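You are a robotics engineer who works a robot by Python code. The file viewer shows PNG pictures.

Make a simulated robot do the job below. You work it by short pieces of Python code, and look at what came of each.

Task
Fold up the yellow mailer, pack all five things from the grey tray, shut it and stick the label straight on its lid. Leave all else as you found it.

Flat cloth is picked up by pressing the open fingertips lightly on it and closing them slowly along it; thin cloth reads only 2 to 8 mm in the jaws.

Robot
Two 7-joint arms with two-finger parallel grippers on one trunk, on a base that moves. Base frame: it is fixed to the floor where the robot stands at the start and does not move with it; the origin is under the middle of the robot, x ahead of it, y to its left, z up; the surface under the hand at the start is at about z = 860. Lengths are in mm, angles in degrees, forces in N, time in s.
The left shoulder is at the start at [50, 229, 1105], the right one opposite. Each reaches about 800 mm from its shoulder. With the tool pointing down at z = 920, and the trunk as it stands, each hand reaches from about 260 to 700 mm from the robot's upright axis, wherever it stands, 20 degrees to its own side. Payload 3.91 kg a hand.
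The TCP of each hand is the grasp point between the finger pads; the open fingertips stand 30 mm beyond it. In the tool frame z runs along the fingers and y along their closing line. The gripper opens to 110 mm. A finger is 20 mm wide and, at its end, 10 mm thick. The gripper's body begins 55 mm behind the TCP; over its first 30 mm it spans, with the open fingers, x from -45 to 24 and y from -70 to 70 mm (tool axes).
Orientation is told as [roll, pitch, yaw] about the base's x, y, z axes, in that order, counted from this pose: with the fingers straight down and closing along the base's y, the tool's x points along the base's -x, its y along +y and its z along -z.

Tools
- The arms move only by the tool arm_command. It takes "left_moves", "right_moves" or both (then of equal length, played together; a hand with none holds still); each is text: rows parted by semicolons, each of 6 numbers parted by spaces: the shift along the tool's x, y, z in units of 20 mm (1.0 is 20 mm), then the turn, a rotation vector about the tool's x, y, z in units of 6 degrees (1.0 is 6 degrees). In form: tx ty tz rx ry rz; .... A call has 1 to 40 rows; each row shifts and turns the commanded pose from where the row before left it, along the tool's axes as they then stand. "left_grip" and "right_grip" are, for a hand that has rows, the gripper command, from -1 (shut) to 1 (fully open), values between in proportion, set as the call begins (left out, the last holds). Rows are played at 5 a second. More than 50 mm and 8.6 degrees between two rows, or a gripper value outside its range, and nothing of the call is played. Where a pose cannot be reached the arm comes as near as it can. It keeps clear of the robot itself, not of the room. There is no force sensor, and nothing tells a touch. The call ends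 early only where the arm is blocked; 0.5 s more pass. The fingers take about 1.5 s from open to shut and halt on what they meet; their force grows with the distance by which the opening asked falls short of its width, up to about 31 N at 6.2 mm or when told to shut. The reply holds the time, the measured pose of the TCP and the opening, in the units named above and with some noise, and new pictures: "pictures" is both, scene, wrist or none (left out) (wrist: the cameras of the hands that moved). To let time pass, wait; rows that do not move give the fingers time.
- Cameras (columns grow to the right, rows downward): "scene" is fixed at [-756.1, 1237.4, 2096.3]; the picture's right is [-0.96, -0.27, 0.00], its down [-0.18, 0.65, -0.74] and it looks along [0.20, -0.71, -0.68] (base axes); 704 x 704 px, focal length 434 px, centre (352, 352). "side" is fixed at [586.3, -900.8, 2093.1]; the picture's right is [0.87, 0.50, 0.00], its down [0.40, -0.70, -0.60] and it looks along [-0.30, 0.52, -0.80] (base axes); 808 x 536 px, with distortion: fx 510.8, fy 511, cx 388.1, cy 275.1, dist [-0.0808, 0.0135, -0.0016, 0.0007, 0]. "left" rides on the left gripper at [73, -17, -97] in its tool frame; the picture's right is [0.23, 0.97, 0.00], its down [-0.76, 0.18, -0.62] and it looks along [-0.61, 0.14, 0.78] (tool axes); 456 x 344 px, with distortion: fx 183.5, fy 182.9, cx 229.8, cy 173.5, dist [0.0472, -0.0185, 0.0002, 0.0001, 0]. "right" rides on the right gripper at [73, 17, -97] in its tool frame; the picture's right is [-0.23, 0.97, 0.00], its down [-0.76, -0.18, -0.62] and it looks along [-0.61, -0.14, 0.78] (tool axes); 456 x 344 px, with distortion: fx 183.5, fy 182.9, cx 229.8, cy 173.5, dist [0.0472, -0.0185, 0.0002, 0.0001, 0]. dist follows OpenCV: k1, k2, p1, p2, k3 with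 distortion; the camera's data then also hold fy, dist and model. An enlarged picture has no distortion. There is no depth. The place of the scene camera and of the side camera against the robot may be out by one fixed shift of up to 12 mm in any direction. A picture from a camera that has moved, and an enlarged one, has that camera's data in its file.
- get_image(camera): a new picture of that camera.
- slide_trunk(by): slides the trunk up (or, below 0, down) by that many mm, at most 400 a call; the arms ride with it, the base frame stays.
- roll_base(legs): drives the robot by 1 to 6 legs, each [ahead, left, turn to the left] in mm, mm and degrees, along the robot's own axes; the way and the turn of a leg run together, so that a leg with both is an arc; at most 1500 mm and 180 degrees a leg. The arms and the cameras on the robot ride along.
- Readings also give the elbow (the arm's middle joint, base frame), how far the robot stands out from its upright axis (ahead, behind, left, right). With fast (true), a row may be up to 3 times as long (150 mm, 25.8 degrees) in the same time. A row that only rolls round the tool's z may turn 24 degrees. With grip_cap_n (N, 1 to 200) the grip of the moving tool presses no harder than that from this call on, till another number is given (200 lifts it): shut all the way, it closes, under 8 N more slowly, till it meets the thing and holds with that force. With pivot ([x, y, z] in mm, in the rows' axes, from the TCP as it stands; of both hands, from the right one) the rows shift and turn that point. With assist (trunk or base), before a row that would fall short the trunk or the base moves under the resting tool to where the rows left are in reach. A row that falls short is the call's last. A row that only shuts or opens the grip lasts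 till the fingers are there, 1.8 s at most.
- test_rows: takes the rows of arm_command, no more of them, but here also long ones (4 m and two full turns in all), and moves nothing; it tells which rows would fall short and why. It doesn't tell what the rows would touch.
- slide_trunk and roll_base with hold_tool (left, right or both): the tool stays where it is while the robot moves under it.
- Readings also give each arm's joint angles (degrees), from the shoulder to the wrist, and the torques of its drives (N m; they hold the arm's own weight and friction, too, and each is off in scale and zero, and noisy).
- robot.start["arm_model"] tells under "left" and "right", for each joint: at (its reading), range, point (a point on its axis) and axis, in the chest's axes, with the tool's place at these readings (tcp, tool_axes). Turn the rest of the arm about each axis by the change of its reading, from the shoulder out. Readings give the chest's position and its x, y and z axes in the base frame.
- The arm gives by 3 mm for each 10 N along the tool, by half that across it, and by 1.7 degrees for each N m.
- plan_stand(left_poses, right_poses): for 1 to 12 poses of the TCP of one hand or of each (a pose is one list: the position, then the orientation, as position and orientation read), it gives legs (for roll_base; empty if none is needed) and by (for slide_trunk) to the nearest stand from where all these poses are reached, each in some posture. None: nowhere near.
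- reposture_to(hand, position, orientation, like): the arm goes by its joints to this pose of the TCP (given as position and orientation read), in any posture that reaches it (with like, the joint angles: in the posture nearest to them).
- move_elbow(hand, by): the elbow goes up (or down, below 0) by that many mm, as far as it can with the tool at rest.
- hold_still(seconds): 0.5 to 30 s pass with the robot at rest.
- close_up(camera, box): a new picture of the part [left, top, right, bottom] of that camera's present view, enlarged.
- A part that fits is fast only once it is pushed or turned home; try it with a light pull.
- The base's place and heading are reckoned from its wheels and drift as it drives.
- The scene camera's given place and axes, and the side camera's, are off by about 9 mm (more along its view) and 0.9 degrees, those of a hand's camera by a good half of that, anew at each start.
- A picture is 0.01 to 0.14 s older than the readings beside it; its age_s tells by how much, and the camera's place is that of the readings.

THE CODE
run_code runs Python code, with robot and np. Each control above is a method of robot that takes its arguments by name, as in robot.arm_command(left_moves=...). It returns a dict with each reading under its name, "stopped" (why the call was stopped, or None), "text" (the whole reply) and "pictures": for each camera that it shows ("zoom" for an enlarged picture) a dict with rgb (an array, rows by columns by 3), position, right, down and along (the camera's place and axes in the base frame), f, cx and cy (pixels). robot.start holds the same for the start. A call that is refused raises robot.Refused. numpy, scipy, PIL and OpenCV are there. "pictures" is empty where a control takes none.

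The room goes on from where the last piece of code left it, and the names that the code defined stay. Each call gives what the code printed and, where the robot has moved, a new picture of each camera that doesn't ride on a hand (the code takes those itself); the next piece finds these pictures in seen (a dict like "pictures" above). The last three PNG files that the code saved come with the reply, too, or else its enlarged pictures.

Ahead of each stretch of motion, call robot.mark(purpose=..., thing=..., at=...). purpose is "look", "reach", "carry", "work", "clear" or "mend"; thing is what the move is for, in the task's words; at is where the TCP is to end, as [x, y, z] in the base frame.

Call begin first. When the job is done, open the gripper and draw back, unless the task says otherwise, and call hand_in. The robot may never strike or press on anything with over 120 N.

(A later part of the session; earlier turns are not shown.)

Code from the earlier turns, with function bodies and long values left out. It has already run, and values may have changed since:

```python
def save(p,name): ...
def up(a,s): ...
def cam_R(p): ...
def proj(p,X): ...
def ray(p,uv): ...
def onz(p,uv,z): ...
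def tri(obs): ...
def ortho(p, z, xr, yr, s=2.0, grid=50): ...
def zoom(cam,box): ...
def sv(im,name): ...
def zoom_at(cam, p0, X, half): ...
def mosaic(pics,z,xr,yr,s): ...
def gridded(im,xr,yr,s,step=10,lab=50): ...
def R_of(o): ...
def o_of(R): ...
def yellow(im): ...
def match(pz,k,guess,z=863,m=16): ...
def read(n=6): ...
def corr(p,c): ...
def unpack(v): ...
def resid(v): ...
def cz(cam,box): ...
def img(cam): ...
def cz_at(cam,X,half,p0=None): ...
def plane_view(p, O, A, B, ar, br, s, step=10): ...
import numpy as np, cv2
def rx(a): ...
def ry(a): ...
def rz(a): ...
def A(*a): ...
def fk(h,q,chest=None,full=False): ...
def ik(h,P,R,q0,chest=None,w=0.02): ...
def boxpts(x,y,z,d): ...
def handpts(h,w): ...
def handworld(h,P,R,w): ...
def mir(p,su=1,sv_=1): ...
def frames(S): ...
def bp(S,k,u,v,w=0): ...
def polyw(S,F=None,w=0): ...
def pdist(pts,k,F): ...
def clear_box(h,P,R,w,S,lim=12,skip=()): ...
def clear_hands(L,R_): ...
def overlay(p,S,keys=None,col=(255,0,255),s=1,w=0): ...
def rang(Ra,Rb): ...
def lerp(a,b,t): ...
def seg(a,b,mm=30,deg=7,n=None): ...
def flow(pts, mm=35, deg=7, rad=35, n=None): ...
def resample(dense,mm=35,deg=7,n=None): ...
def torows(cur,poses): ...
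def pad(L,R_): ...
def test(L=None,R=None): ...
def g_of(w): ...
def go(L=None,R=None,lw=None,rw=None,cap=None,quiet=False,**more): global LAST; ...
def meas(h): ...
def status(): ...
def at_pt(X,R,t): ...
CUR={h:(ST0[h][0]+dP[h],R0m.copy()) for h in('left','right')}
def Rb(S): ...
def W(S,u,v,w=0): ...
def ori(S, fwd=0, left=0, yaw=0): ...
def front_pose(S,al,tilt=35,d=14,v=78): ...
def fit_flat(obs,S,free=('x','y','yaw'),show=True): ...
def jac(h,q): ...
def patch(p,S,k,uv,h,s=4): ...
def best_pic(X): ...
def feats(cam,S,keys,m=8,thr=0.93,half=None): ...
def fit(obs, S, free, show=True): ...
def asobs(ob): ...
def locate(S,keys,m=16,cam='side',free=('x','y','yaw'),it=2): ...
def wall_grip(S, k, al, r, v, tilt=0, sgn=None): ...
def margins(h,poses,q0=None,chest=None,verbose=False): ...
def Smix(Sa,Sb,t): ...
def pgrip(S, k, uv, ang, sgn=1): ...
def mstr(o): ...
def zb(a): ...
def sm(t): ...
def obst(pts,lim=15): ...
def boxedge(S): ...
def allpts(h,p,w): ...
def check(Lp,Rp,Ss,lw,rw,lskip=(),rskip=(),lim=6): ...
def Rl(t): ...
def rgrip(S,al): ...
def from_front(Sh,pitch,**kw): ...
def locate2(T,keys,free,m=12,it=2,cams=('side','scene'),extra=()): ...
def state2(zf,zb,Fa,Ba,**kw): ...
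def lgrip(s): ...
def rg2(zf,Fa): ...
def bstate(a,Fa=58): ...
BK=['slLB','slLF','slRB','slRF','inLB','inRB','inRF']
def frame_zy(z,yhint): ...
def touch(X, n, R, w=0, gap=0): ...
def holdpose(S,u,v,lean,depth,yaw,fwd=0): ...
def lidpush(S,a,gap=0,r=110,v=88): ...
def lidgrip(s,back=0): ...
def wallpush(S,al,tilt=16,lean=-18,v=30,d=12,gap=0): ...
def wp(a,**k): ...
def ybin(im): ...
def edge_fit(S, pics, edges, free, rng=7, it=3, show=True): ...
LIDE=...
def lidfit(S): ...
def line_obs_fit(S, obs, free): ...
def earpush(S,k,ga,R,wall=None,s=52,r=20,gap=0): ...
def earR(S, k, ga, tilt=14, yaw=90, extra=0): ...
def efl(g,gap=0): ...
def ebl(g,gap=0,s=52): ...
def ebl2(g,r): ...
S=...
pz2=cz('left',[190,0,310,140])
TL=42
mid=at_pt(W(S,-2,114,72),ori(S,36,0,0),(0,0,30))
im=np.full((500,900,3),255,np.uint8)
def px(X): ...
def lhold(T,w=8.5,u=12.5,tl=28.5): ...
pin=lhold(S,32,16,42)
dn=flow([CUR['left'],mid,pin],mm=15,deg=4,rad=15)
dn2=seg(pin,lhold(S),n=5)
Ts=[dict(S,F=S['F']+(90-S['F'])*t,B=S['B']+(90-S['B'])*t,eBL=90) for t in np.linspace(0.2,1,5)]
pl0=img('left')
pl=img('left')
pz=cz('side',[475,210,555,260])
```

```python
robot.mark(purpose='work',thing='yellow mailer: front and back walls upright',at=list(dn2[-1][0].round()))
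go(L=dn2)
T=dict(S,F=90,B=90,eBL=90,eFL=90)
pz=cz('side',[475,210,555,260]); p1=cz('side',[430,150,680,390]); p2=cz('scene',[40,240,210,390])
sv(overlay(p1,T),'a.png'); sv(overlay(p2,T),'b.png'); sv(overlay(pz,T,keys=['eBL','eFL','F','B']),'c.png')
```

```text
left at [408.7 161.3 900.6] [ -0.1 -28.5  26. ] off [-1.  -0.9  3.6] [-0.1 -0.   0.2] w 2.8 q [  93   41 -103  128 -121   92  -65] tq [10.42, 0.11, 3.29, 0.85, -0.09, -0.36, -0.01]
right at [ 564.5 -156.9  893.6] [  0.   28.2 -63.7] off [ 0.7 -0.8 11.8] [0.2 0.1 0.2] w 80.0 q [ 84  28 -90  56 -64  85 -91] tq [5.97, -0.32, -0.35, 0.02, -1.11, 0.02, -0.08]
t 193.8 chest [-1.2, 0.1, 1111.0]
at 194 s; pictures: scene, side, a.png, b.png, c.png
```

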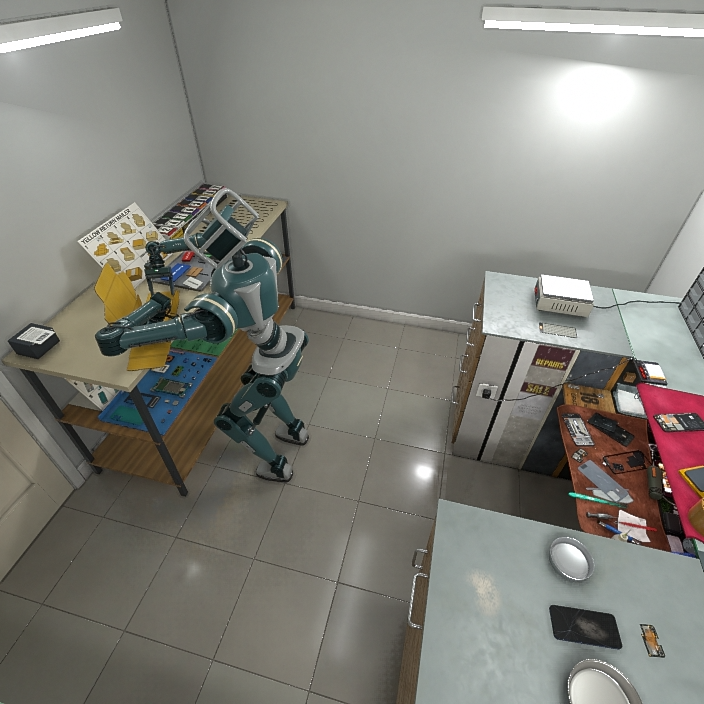

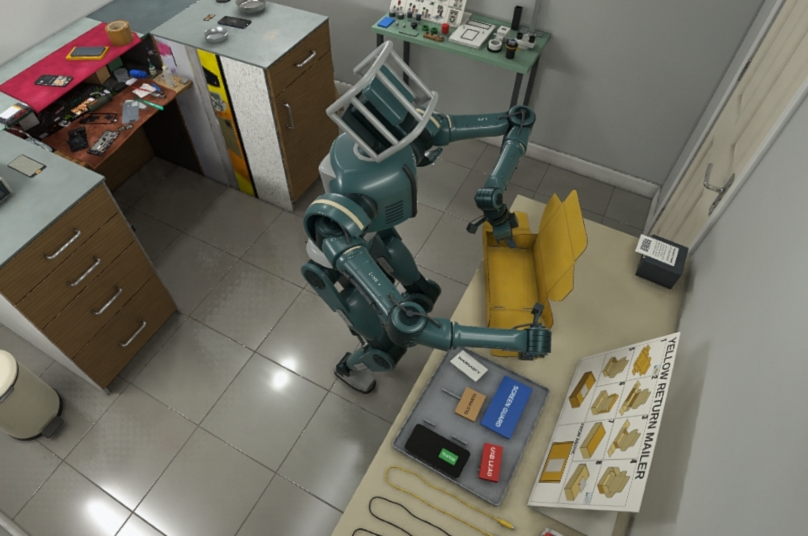

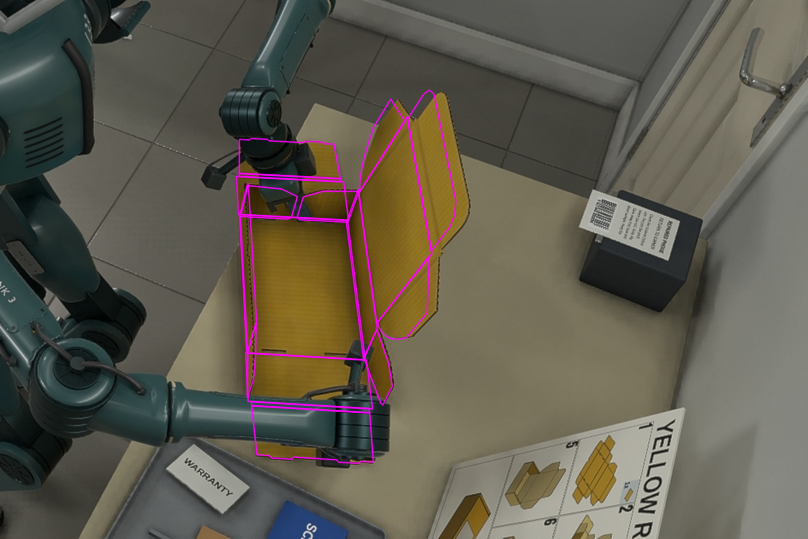

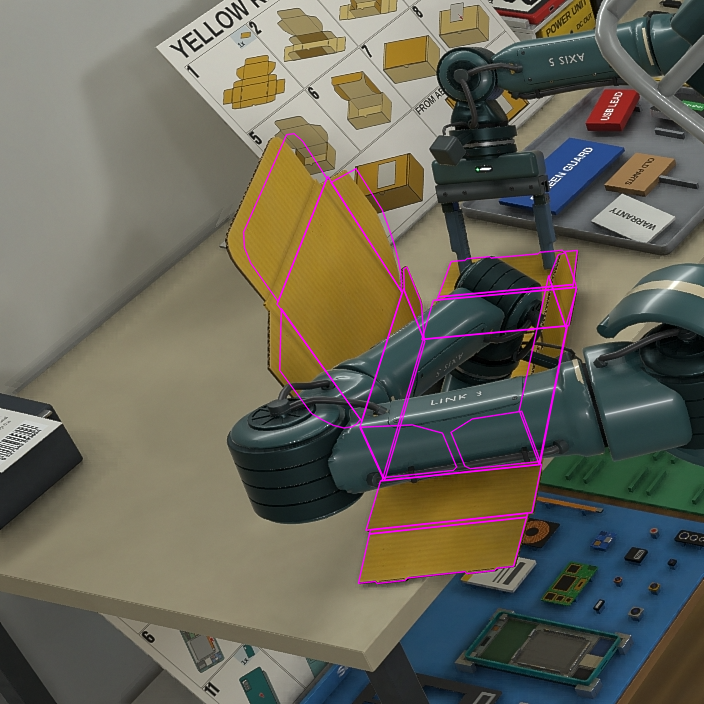

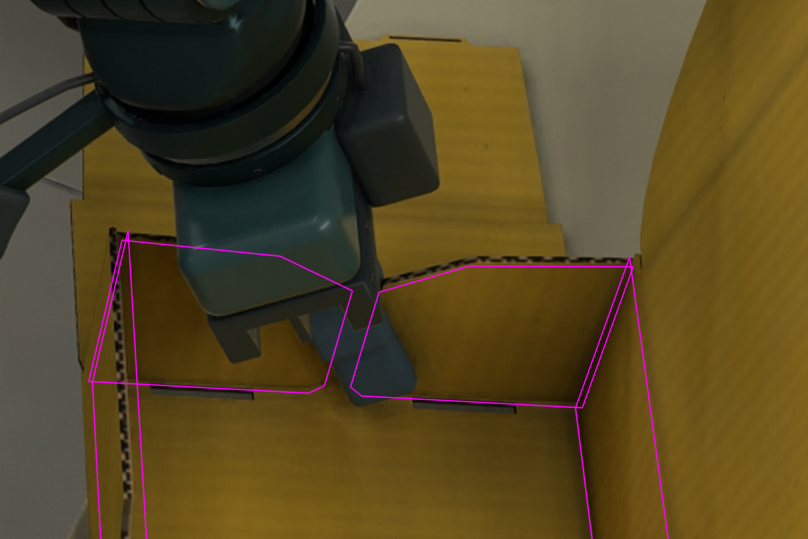

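```python
S.update(F=88,B=88,eBL=90,eFL=90)
S=locate(S,BK,m=8,it=1)
S=edge_fit(S,[cz('side',[500,170,640,350]),cz('scene',[70,255,160,360])],[e for e in LIDE if e[0]!='eBL'],('B','lid','eBR'),rng=10)
def rel(T,p): return ((p[0]-W(T,0,0))@Rb(T),Rb(T).T@p[1])
def ab(T,q): return (W(T,0,0)+Rb(T)@q[0],Rb(T)@q[1])
HL=rel(S,CUR['left']); print(HL[0])
def Sint(Sa,Sb,t): return {k:Sa.get(k,0)+(Sb.get(k,0)-Sa.get(k,0))*t for k in set(Sa)|set(Sb)}
S2=dict(S,x=470,y=68,yaw=-20)
def ebr(T,g,gap=0,s=52):
    R=earR(T,'eBR',g,tilt=np.interp(g,[-12,25,60,150],[18,9,7,10]),yaw=0,extra=np.interp(g,[-12,25,100],[51,47,0]))
    return earpush(T,'eBR',g,R,r=np.interp(g,[-12,40,80],[28,24,20]),s=s,gap=gap)
N=16; ts=np.linspace(0,1,N+1)[1:]; sm_=lambda t:t*t*(3-2*t)
tt=[sm_(np.clip((t-0.1)/0.85,0,1)) for t in ts]
Ss=[Sint(S,S2,t) for t in tt]
Lp=[(ab(T,HL)[0]+A(0,0,3.0*min(1,i/1.0)),ab(T,HL)[1]) for i,T in enumerate(Ss)]
q0=rel(S,CUR['right']); print('right rel',q0[0], (q0[0]+q0[1]@A(0,0,30)))
pe=ebr(S2,-12,gap=8)[0]; q3=rel(S2,pe); print(q3[0]+q3[1]@A(0,0,30))
c=CUR['right']
w1=(c[0]+A(0,0,45),c[1])
w2=at_pt(A(560,-175,915),lerp(c,pe,0.6)[1],(0,0,30))
w3=at_pt(W(S2,125,-200,36),lerp(c,pe,0.95)[1],(0,0,30))
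Rp_=flow([c,w1,w2,w3,pe],mm=30,deg=7,rad=20,n=N)
print(len(Rp_))
check(Lp,Rp_,Ss,3,40,lskip=('eFL','eBL','base','oL','table'),lim=10)
gs=[-12,0,12,24,36,48,60,72,84,96,108,120,132,142,150,156]
push=[ebr(S2,g) for g in gs]
print('push');check([Lp[-1]]*len(push),[p for p,_ in push],[T for _,T in push],3,0,lskip=('eFL','eBL','base','oL','table'),rskip=('eBR',),lim=10)
print(mstr(margins('right',Rp_+[p for p,_ in push]))); print(mstr(margins('left',Lp)))
```

```text
{'x': 460.4, 'y': 60.2, 'yaw': 25.9} n 3 res [0.2 0.8 0.6]
{'B': 86.8, 'lid': -10.0, 'eBR': -10.7} n 97 rms 1.4
[ -1.08 113.95  34.87]
right rel [  -1.4  -239.77   19.69] [  -1.45 -225.68   -6.8 ]
[ 108.36 -157.59   27.57]
16
0 [('r', [('f-', 'iR', 7.3), ('f+', 'iR', 7.3)], [])]
14 [('r', [], [('tray', 13), ('table', np.float64(9.7))])]
15 [('r', [('f-', 'eBR', 5.6)], [('tray', 10), ('table', np.float64(6.0))])]
push
0 [('r', [], [('tray', 11)])]
1 [('r', [], [('tray', 8)])]
2 [('r', [], [('tray', 6)])]
3 [('r', [('f-', 'oR', 9.4)], [('tray', 9)])]
4 [('r', [('f-', 'oR', 9.6)], [])]
5 [('r', [('body', 'dR', 8.6)], [])]
6 [('r', [('body', 'dR', 9.3)], [])]
7 [('r', [('body', 'dR', 3.4)], [])]
0/j6:28 0/j6:28 0/j6:29 0/j6:31 0/j6:33 0/j6:34 0/j6:36 0/j6:38 0/j6:39 0/j6:41 0/j6:43 0/j7:44 0/j7:40 0/j7:36 0/j7:36 0/j7:36 0/j7:37 0/j7:39 0/j7:41 0/j4:38 0/j4:35 0/j4:34 0/j4:34 0/j4:35 0/j4:37 0/j6:36 0/j6:34 0/j6:34 0/j6:34 0/j6:33 0/j6:32 0/j6:32 | [ 92.  18. -95.  93. -97.  83. -84.]
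0/j4:15 0/j4:15 0/j4:15 0/j4:15 0/j4:15 0/j4:16 0/j4:18 0/j4:19 0/j4:21 0/j4:23 0/j4:26 0/j4:28 0/j4:30 0/j4:31 0/j4:32 0/j4:32 | [  95.   50. -103.  112. -112.   60. -131.]
at 194 s; pictures: 838_zoom.png, 839_zoom.png, 840_zoom.png
```

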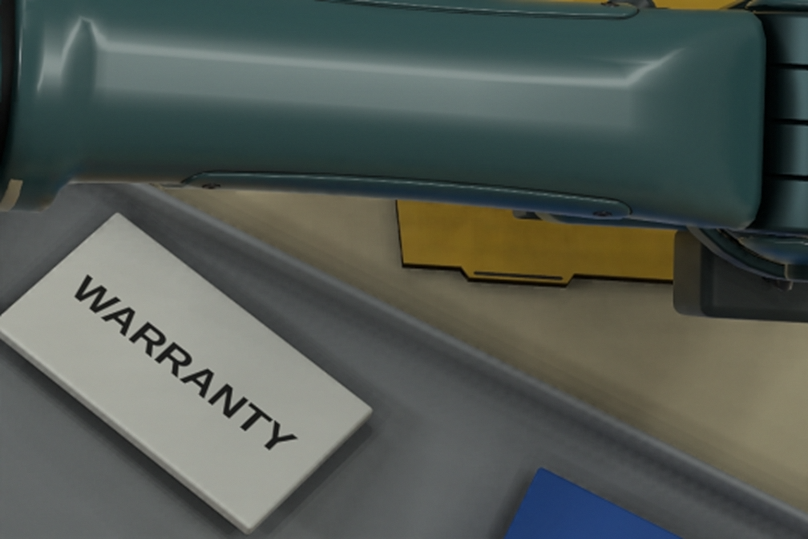

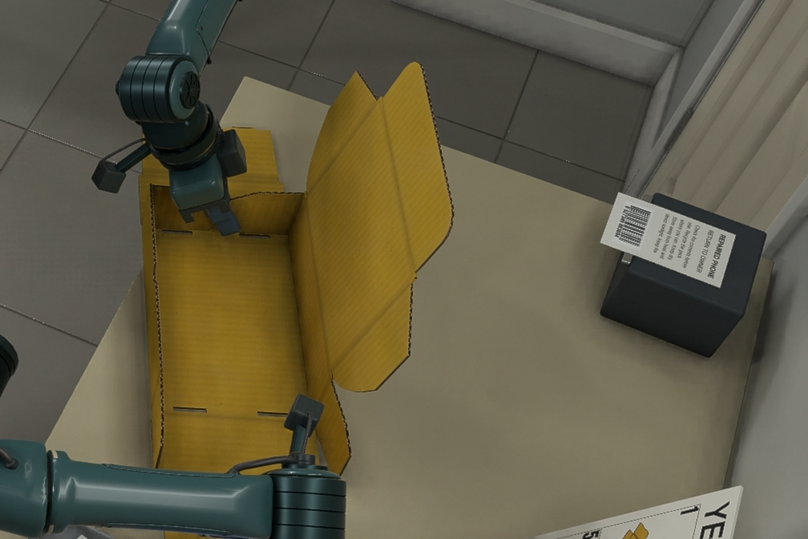

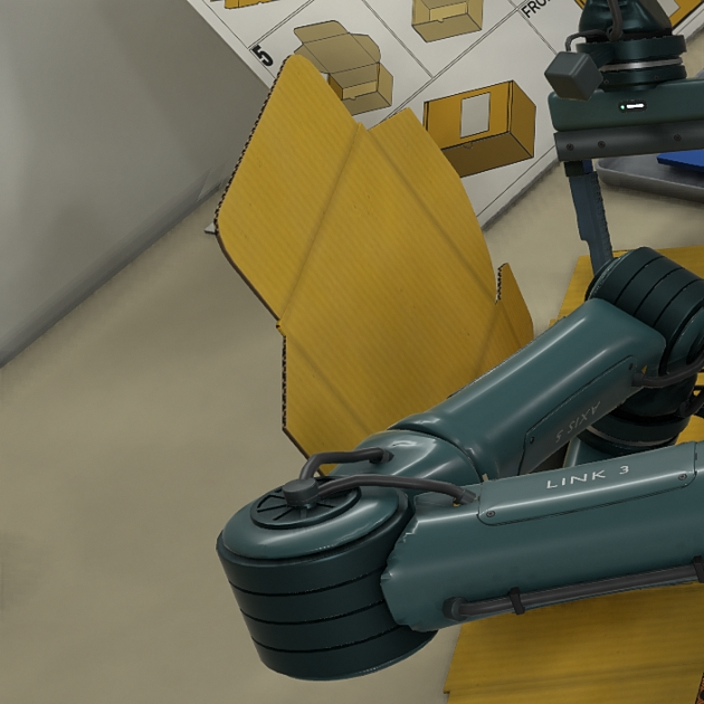

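```python
S2=dict(S,x=470,y=92,yaw=-20)
def ebr(T,g,gap=0,s=52):
    R=earR(T,'eBR',g,tilt=np.interp(g,[-12,25,60,150],[18,11,9,10]),yaw=0,extra=np.interp(g,[-12,25,100],[50,47,0]))
    R=Rb(T)@ry(-np.interp(g,[36,75,120,150],[0,13,10,2]))@Rb(T).T@R
    return earpush(T,'eBR',g,R,r=np.interp(g,[-12,40,80],[31,26,20]),s=s,gap=gap)
Ss=[Sint(S,S2,t) for t in tt]
Lp=[(ab(T,HL)[0]+A(0,0,2.5*min(1,i/1.0)),ab(T,HL)[1]) for i,T in enumerate(Ss)]
pe=ebr(S2,-12,gap=8)[0]
w2=at_pt(A(565,-165,920),lerp(c,pe,0.6)[1],(0,0,30))
w3=at_pt(W(S2,128,-196,40),lerp(c,pe,0.95)[1],(0,0,30))
Rp_=flow([c,w1,w2,w3,pe],mm=30,deg=7,rad=20,n=N)
check(Lp,Rp_,Ss,3,0,lskip=('eFL','eBL','base','oL','table'),lim=14)
push=[ebr(S2,g) for g in gs]
print('push');check([Lp[-1]]*len(push),[p for p,_ in push],[T for _,T in push],3,0,lskip=('eFL','eBL','base','oL','table'),rskip=(),lim=10)
print(mstr(margins('right',Rp_+[p for p,_ in push]))); print(mstr(margins('left',Lp)))
print([round(rang(a[0][1],b[0][1]),1) for a,b in zip(push[:-1],push[1:])], [round(np.linalg.norm(a[0]-b[0])) for a,b in zip(Lp[:-1],Lp[1:])])
r=test(L=Lp,R=Rp_)
```

```text
0 [('r', [('f-', 'iR', 7.1), ('f+', 'iR', 7.1)], [('table', np.float64(9.9))])]
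14 [('r', [('f-', 'eBR', 13.6)], [])]
15 [('r', [('f-', 'eBR', 9.0), ('f+', 'eBR', 10.8)], [])]
push
0 [('r', [('f-', 'eBR', -0.2), ('f+', 'eBR', 1.7)], [])]
1 [('r', [('f-', 'eBR', -0.1), ('f+', 'eBR', 0.3)], [])]
2 [('r', [('f-', 'eBR', 0.9), ('f+', 'eBR', -0.2)], [])]
3 [('r', [('f-', 'eBR', 2.1), ('f+', 'eBR', -0.4)], [])]
4 [('r', [('f-', 'eBR', 3.6), ('f+', 'eBR', -0.7)], [])]
5 [('r', [('f-', 'eBR', 5.4), ('f+', 'eBR', -0.8)], [])]
6 [('r', [('f-', 'eBR', 6.8), ('f+', 'eBR', -1.0)], [])]
7 [('r', [('f-', 'eBR', 7.9), ('f+', 'eBR', -1.1)], [])]
8 [('r', [('f-', 'eBR', 8.4), ('f+', 'eBR', -1.1)], [])]
9 [('r', [('f-', 'eBR', 8.6), ('f+', 'eBR', -1.1)], [])]
10 [('r', [('f-', 'eBR', 8.2), ('f+', 'eBR', -1.0)], [])]
11 [('r', [('f-', 'eBR', 7.4), ('f+', 'eBR', -1.0)], [])]
12 [('r', [('f-', 'eBR', 6.3), ('f+', 'eBR', -0.9)], [])]
13 [('r', [('f-', 'eBR', 5.2), ('f+', 'eBR', -0.7)], [])]
14 [('r', [('f-', 'eBR', 4.2), ('f+', 'eBR', -0.6)], [])]
15 [('r', [('f-', 'eBR', 3.4), ('f+', 'eBR', -0.5)], [])]
0/j6:28 0/j6:28 0/j6:29 0/j6:31 0/j6:32 0/j6:34 0/j6:35 0/j6:37 0/j6:39 0/j6:41 0/j6:43 0/j6:46 0/j7:43 0/j7:40 0/j7:40 0/j7:41 0/j7:42 0/j7:43 0/j4:42 0/j4:38 0/j4:36 0/j4:32 0/j4:30 0/j4:28 0/j4:30 0/j4:33 0/j6:32 0/j6:32 0/j6:31 0/j6:31 0/j6:30 0/j6:29 | [  91.   14.  -93.   91. -101.   85.  -82.]
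0/j4:15 0/j4:15 0/j4:15 0/j4:15 0/j4:15 0/j4:16 0/j4:17 0/j4:19 0/j4:21 0/j4:23 0/j4:25 0/j4:28 0/j4:29 0/j4:31 0/j4:31 0/j4:31 | [  95.   54. -104.  112. -111.   58. -135.]
[np.float64(1.8), np.float64(2.0), np.float64(2.1), np.float64(5.6), np.float64(7.9), np.float64(8.3), np.float64(8.1), np.float64(6.7), np.float64(7.0), np.float64(2.9), np.float64(1.3), np.float64(1.8), np.float64(1.8), np.float64(1.7), np.float64(1.0)] [3, 3, 6, 8, 10, 11, 12, 12, 11, 10, 9, 7, 5, 2, 0]
every row is in reach
at 194 s; pictures: scene, side
```

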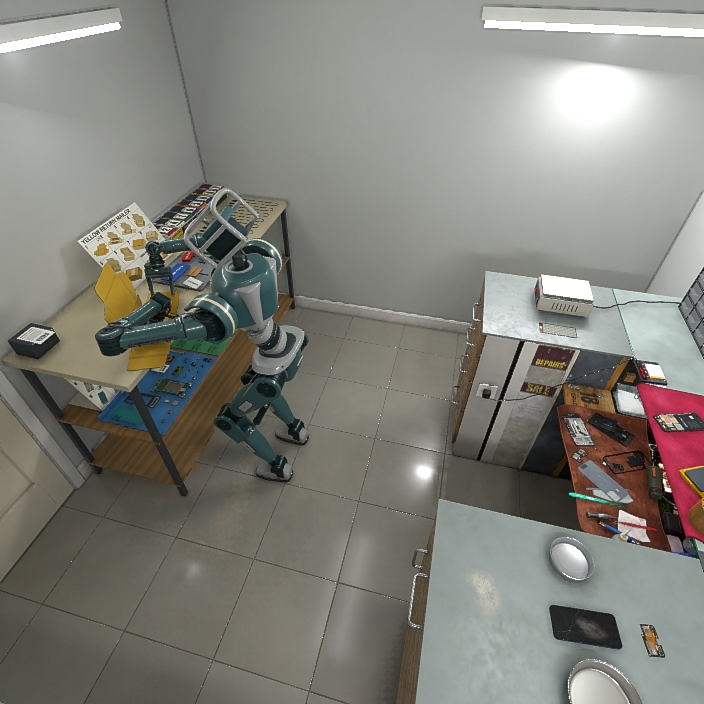

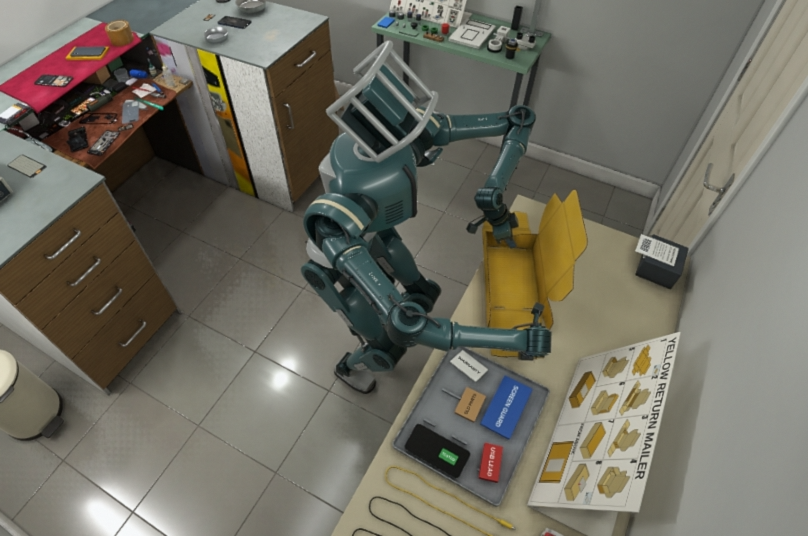

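```python
robot.mark(purpose='carry',thing='yellow mailer: turn it so the right flap overhangs the table edge',at=list(Lp[-1][0].round()))
go(L=Lp[:2],R=Rp_[:2],lw=0,cap=200,quiet=True)
go(L=Lp[2:],R=Rp_[2:],rw=0)
S=dict(S2)
p1=cz('side',[420,130,670,370]); p2=cz('scene',[40,240,210,390]); pr=img('right')
sv(overlay(p1,S),'a.png'); sv(overlay(p2,S),'b.png'); sv(overlay(pr,S,s=2),'c.png')
```

```text
left at [507.6 199.4 899. ] [  0.1 -28.4 -20. ] off [-0.4 -0.  -0.5] [0.1 0.1 0.2] w 2.8 q [  94   54 -104  112 -112   58 -135] tq [13.7, 0.22, 5.35, 1.47, -0.22, -0.38, -0.01]
right at [ 517.2 -117.5  913.6] [ 48.   12.2 -14.6] off [ 0.8 -1.7  1.5] [-0.3  0.3  0.1] w 0.1 q [  70   46  -75   89  -64   58 -131] tq [13.01, 1.76, 6.72, 1.39, 0.51, -0.36, 0.07]
t 199.0 chest [-0.3, -0.1, 1112.7]
at 199 s; pictures: scene, side, a.png, b.png, c.png
```

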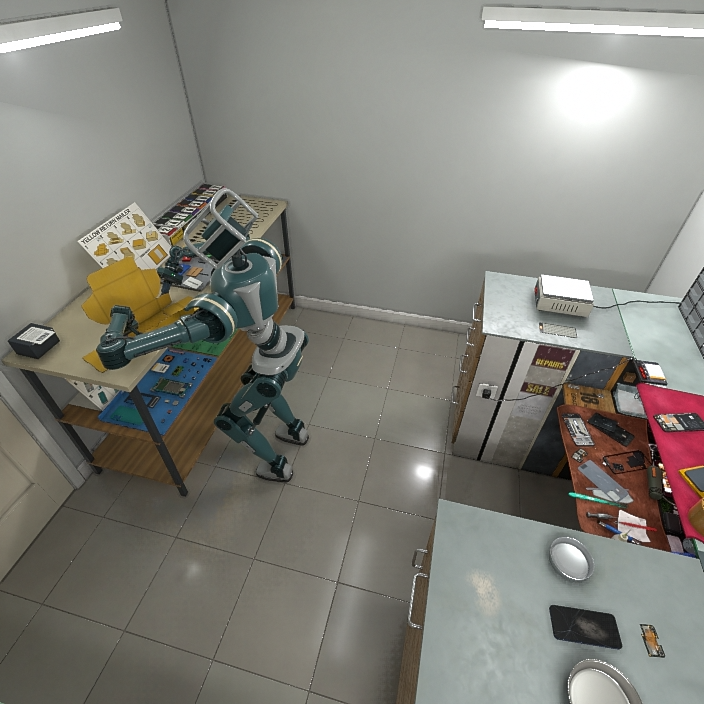

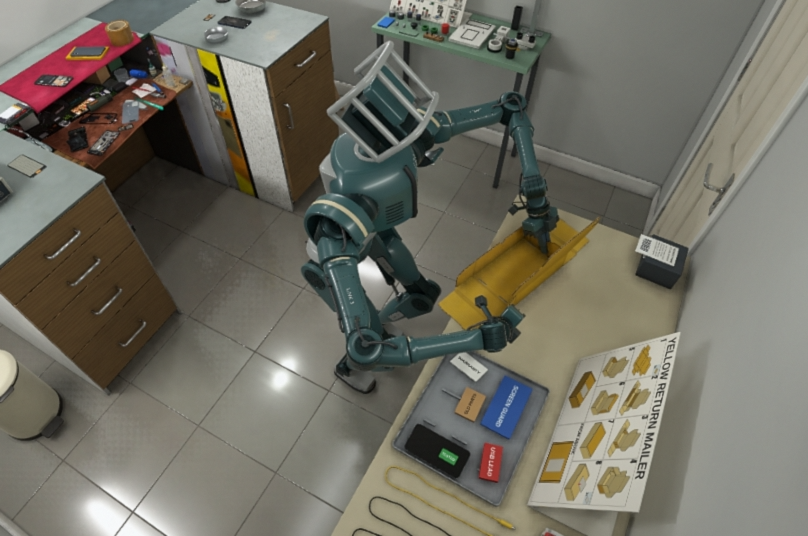

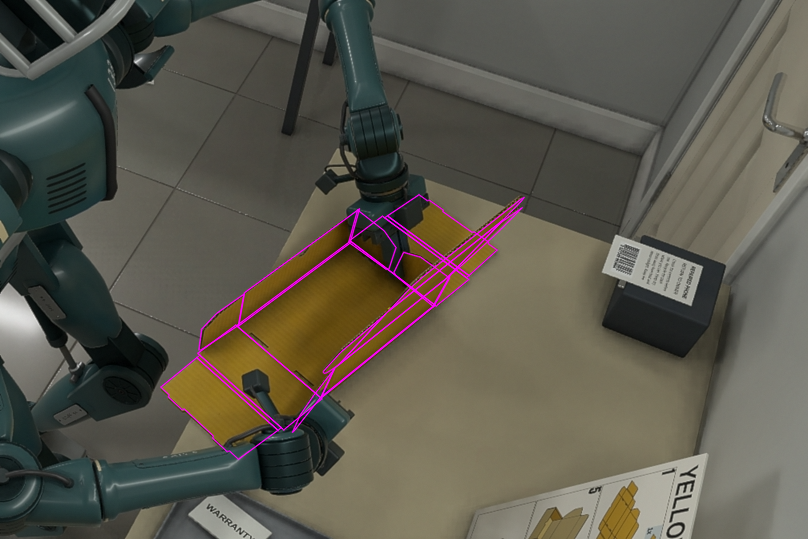

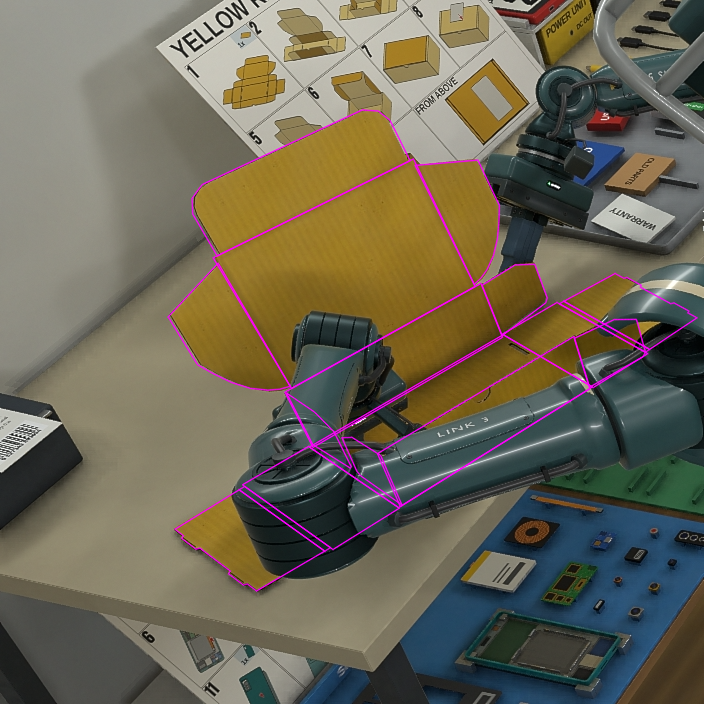

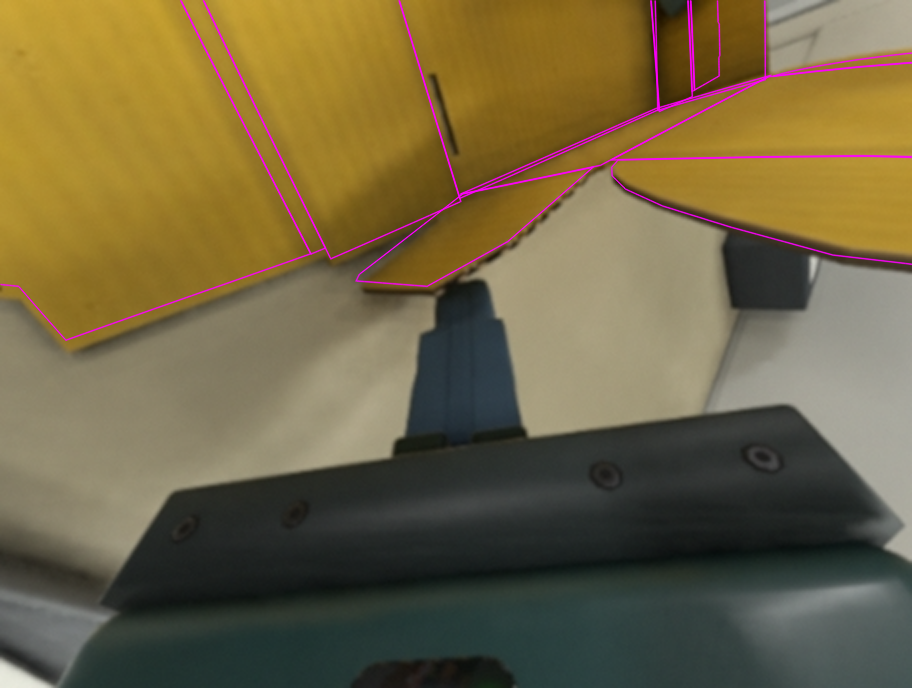

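```python
robot.mark(purpose='work',thing='yellow mailer: back-right ear',at=list(push[-1][0][0].round()))
go(R=[p for p,_ in push])
T=dict(push[-1][1])
p1=cz('side',[440,170,620,350]); p2=cz('scene',[40,240,210,390]); pr=img('right')
sv(overlay(p1,T),'a.png'); sv(overlay(p2,T),'b.png'); sv(overlay(pr,T,s=2),'c.png')
```

```text
left at [507.7 199.2 899. ] [  0.1 -28.4 -19.9] off [-0.3 -0.2 -0.5] [0.1 0.1 0.3] w 2.8 q [  94   54 -103  112 -111   59 -135] tq [13.64, -0.04, 4.97, 1.9, -0.16, -0.54, -0.08]
right at [479.8   4.4 910.1] [  4.1 -10.8 -20.4] off [-0.2 -1.1  1.9] [ 0.1  0.3 -0.1] w 0.1 q [  90   14  -92   91 -101   85  -82] tq [13.7, -0.75, 6.45, -0.46, -0.39, -0.3, 0.03]
t 202.6 chest [1.3, 0.7, 1107.1]
at 203 s; pictures: scene, side, a.png, b.png, c.png
```

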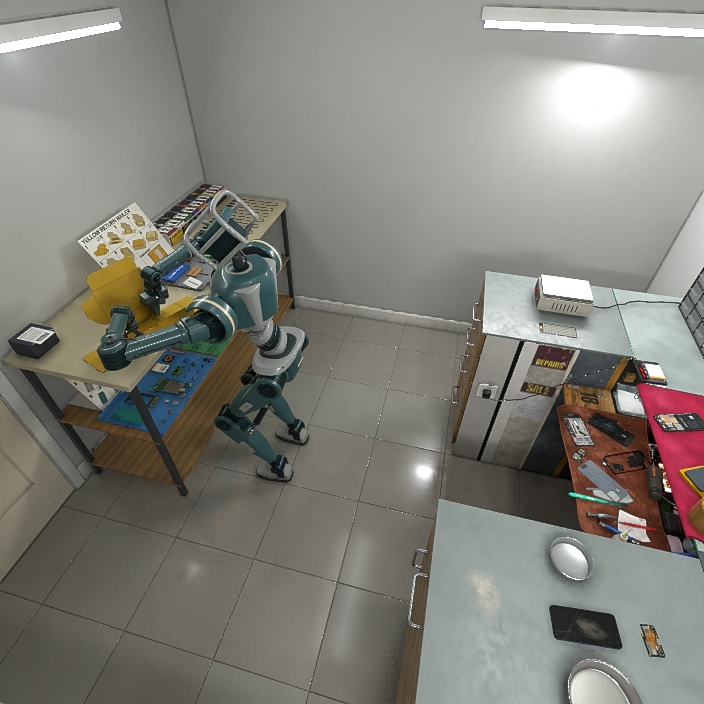

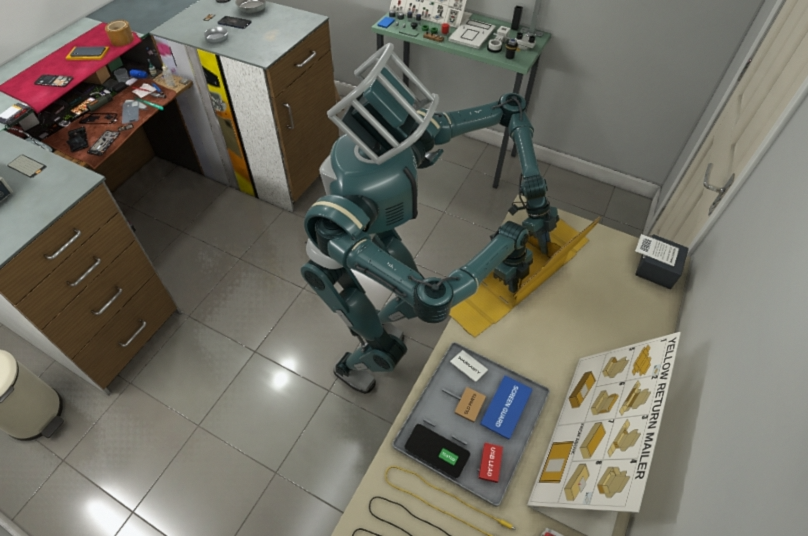

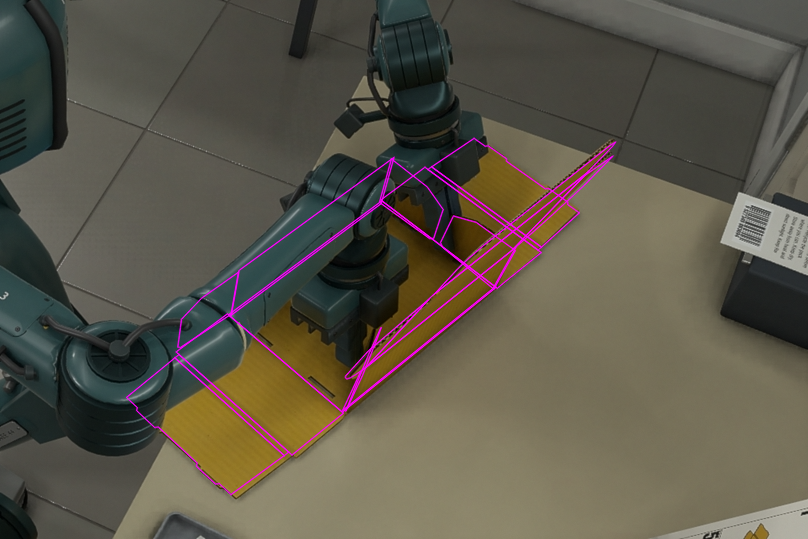

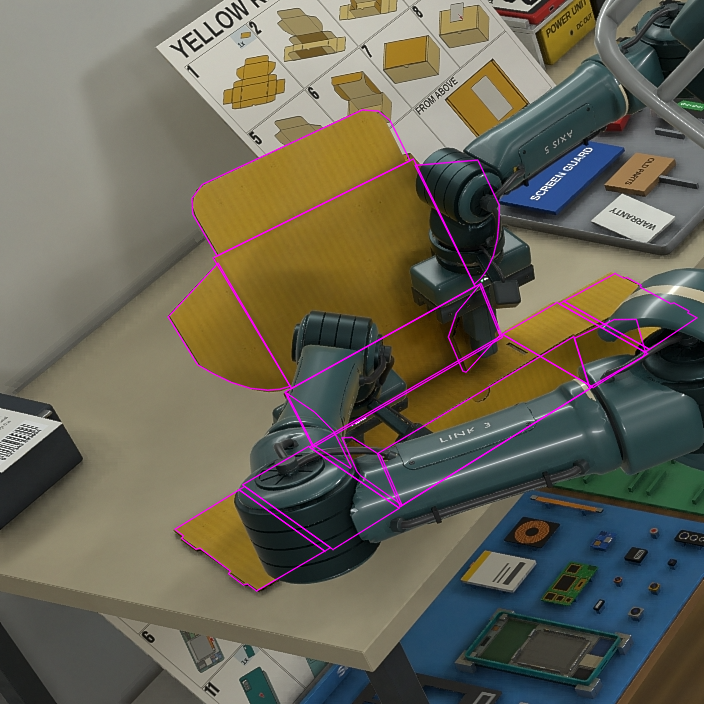

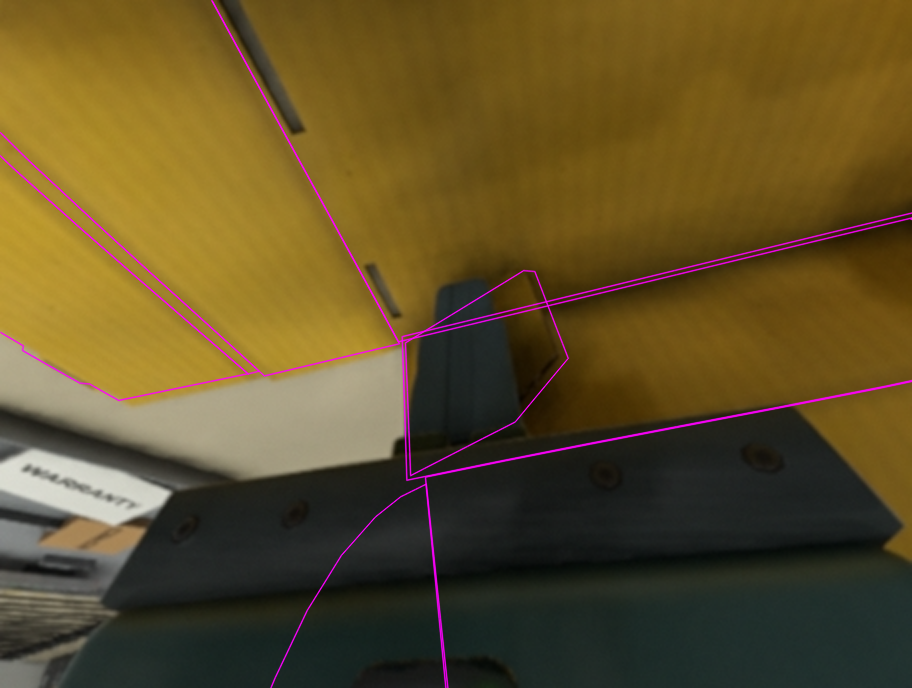

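```python
S['eBR']=90
def efr(T,g,gap=0,s=52):
    R=earR(T,'eFR',g,tilt=np.interp(g,[-4,60,150],[6,8,10]),yaw=0)
    return earpush(T,'eFR',g,R,r=20,s=s,gap=gap)
back=[ebr(S,g)[0] for g in (144,128,112,97,84)]
p0=efr(S,-4,gap=7)[0]
v1=at_pt(W(S,-5,-175,24),lerp(back[-1],p0,0.4)[1],(0,0,30))
v2=at_pt(W(S,-60,-214,24),lerp(back[-1],p0,0.8)[1],(0,0,30))
v3=at_pt(W(S,-106,-208,22),p0[1],(0,0,30))
tr=flow([back[-1],v1,v2,v3,p0],mm=30,deg=7,rad=22)
gs2=[-4,10,24,38,52,66,80,94,108,120,132,142,150,159]
push=[efr(S,g) for g in gs2]
sk=dict(lskip=('eFL','eBL','base','oL','table'))
check(None,tr,S,3,0,lim=9,**sk); print('push')
check(None,[p for p,_ in push],[T for _,T in push],3,0,rskip=('eFR',),lim=10,**sk)
path=back+tr+[p for p,_ in push]
print(len(path),mstr(margins('right',path)))
r=test(R=path)
```

```text
6 [('r', [('f-', 'eFR', 7.7), ('f+', 'eFR', 8.3)], [])]
push
26 0/j6:30 0/j6:31 0/j6:32 0/j4:34 0/j4:30 0/j4:26 0/j4:22 0/j4:18 0/j4:14 0/j4:12 0/j4:15 0/j4:21 0/j4:21 0/j4:20 0/j4:20 0/j4:22 0/j4:24 0/j4:27 0/j4:31 0/j6:32 0/j6:32 0/j6:32 0/j6:31 0/j6:30 0/j6:29 0/j6:28 | [ 87.  13. -88.  93. -85.  87. -80.]
every row is in reach
at 203 s; pictures: scene, side
```

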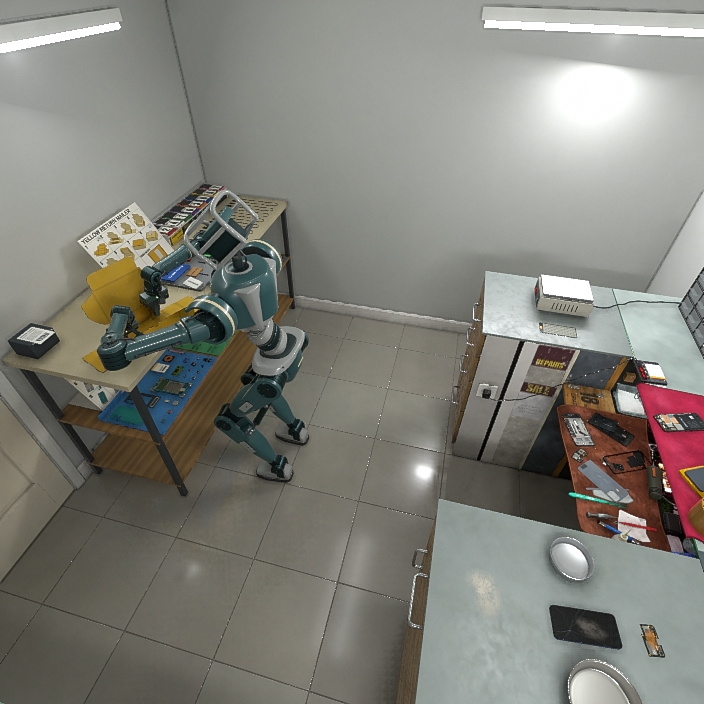

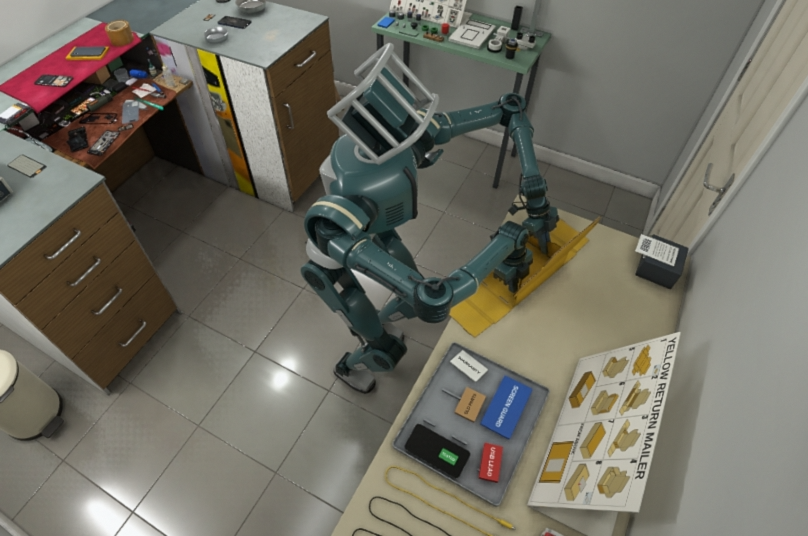

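```python
v2=at_pt(W(S,-60,-218,24),lerp(back[-1],p0,0.8)[1],(0,0,30))
v3=at_pt(W(S,-110,-212,22),p0[1],(0,0,30))
tr=flow([back[-1],v1,v2,v3,p0],mm=24,deg=7,rad=20)
robot.mark(purpose='work',thing='yellow mailer: back-right ear',at=list(CUR['right'][0].round()))
LAST=robot.hold_still(seconds=12)
robot.mark(purpose='work',thing='yellow mailer: front-right ear',at=list(push[-1][0][0].round()))
go(R=back+tr+[p for p,_ in push])
T=dict(push[-1][1])
p1=cz('side',[440,170,620,350]); p2=cz('scene',[40,240,210,390]); pr=img('right')
sv(overlay(p1,T),'a.png'); sv(overlay(p2,T),'b.png'); sv(overlay(pr,T,s=2),'c.png')
```

```text
left at [507.3 199.3 899.1] [  0.  -28.4 -20. ] off [-0.7 -0.1 -0.4] [0.  0.1 0.1] w 2.8 q [  95   54 -103  112 -110   59 -136] tq [13.79, -0.65, 4.84, 0.95, -0.37, -0.35, 0.08]
right at [404.6  33.1 908.7] [  3.5   9.5 -19.8] off [ 0.  -1.5  0.5] [-0.   0.2 -0.1] w 0.1 q [ 87  13 -87  93 -84  87 -80] tq [12.47, -0.06, 6.29, -0.09, 0.2, -0.14, 0.06]
t 220.4 chest [0.9, -0.4, 1102.6]
at 220 s; pictures: scene, side, a.png, b.png, c.png
```

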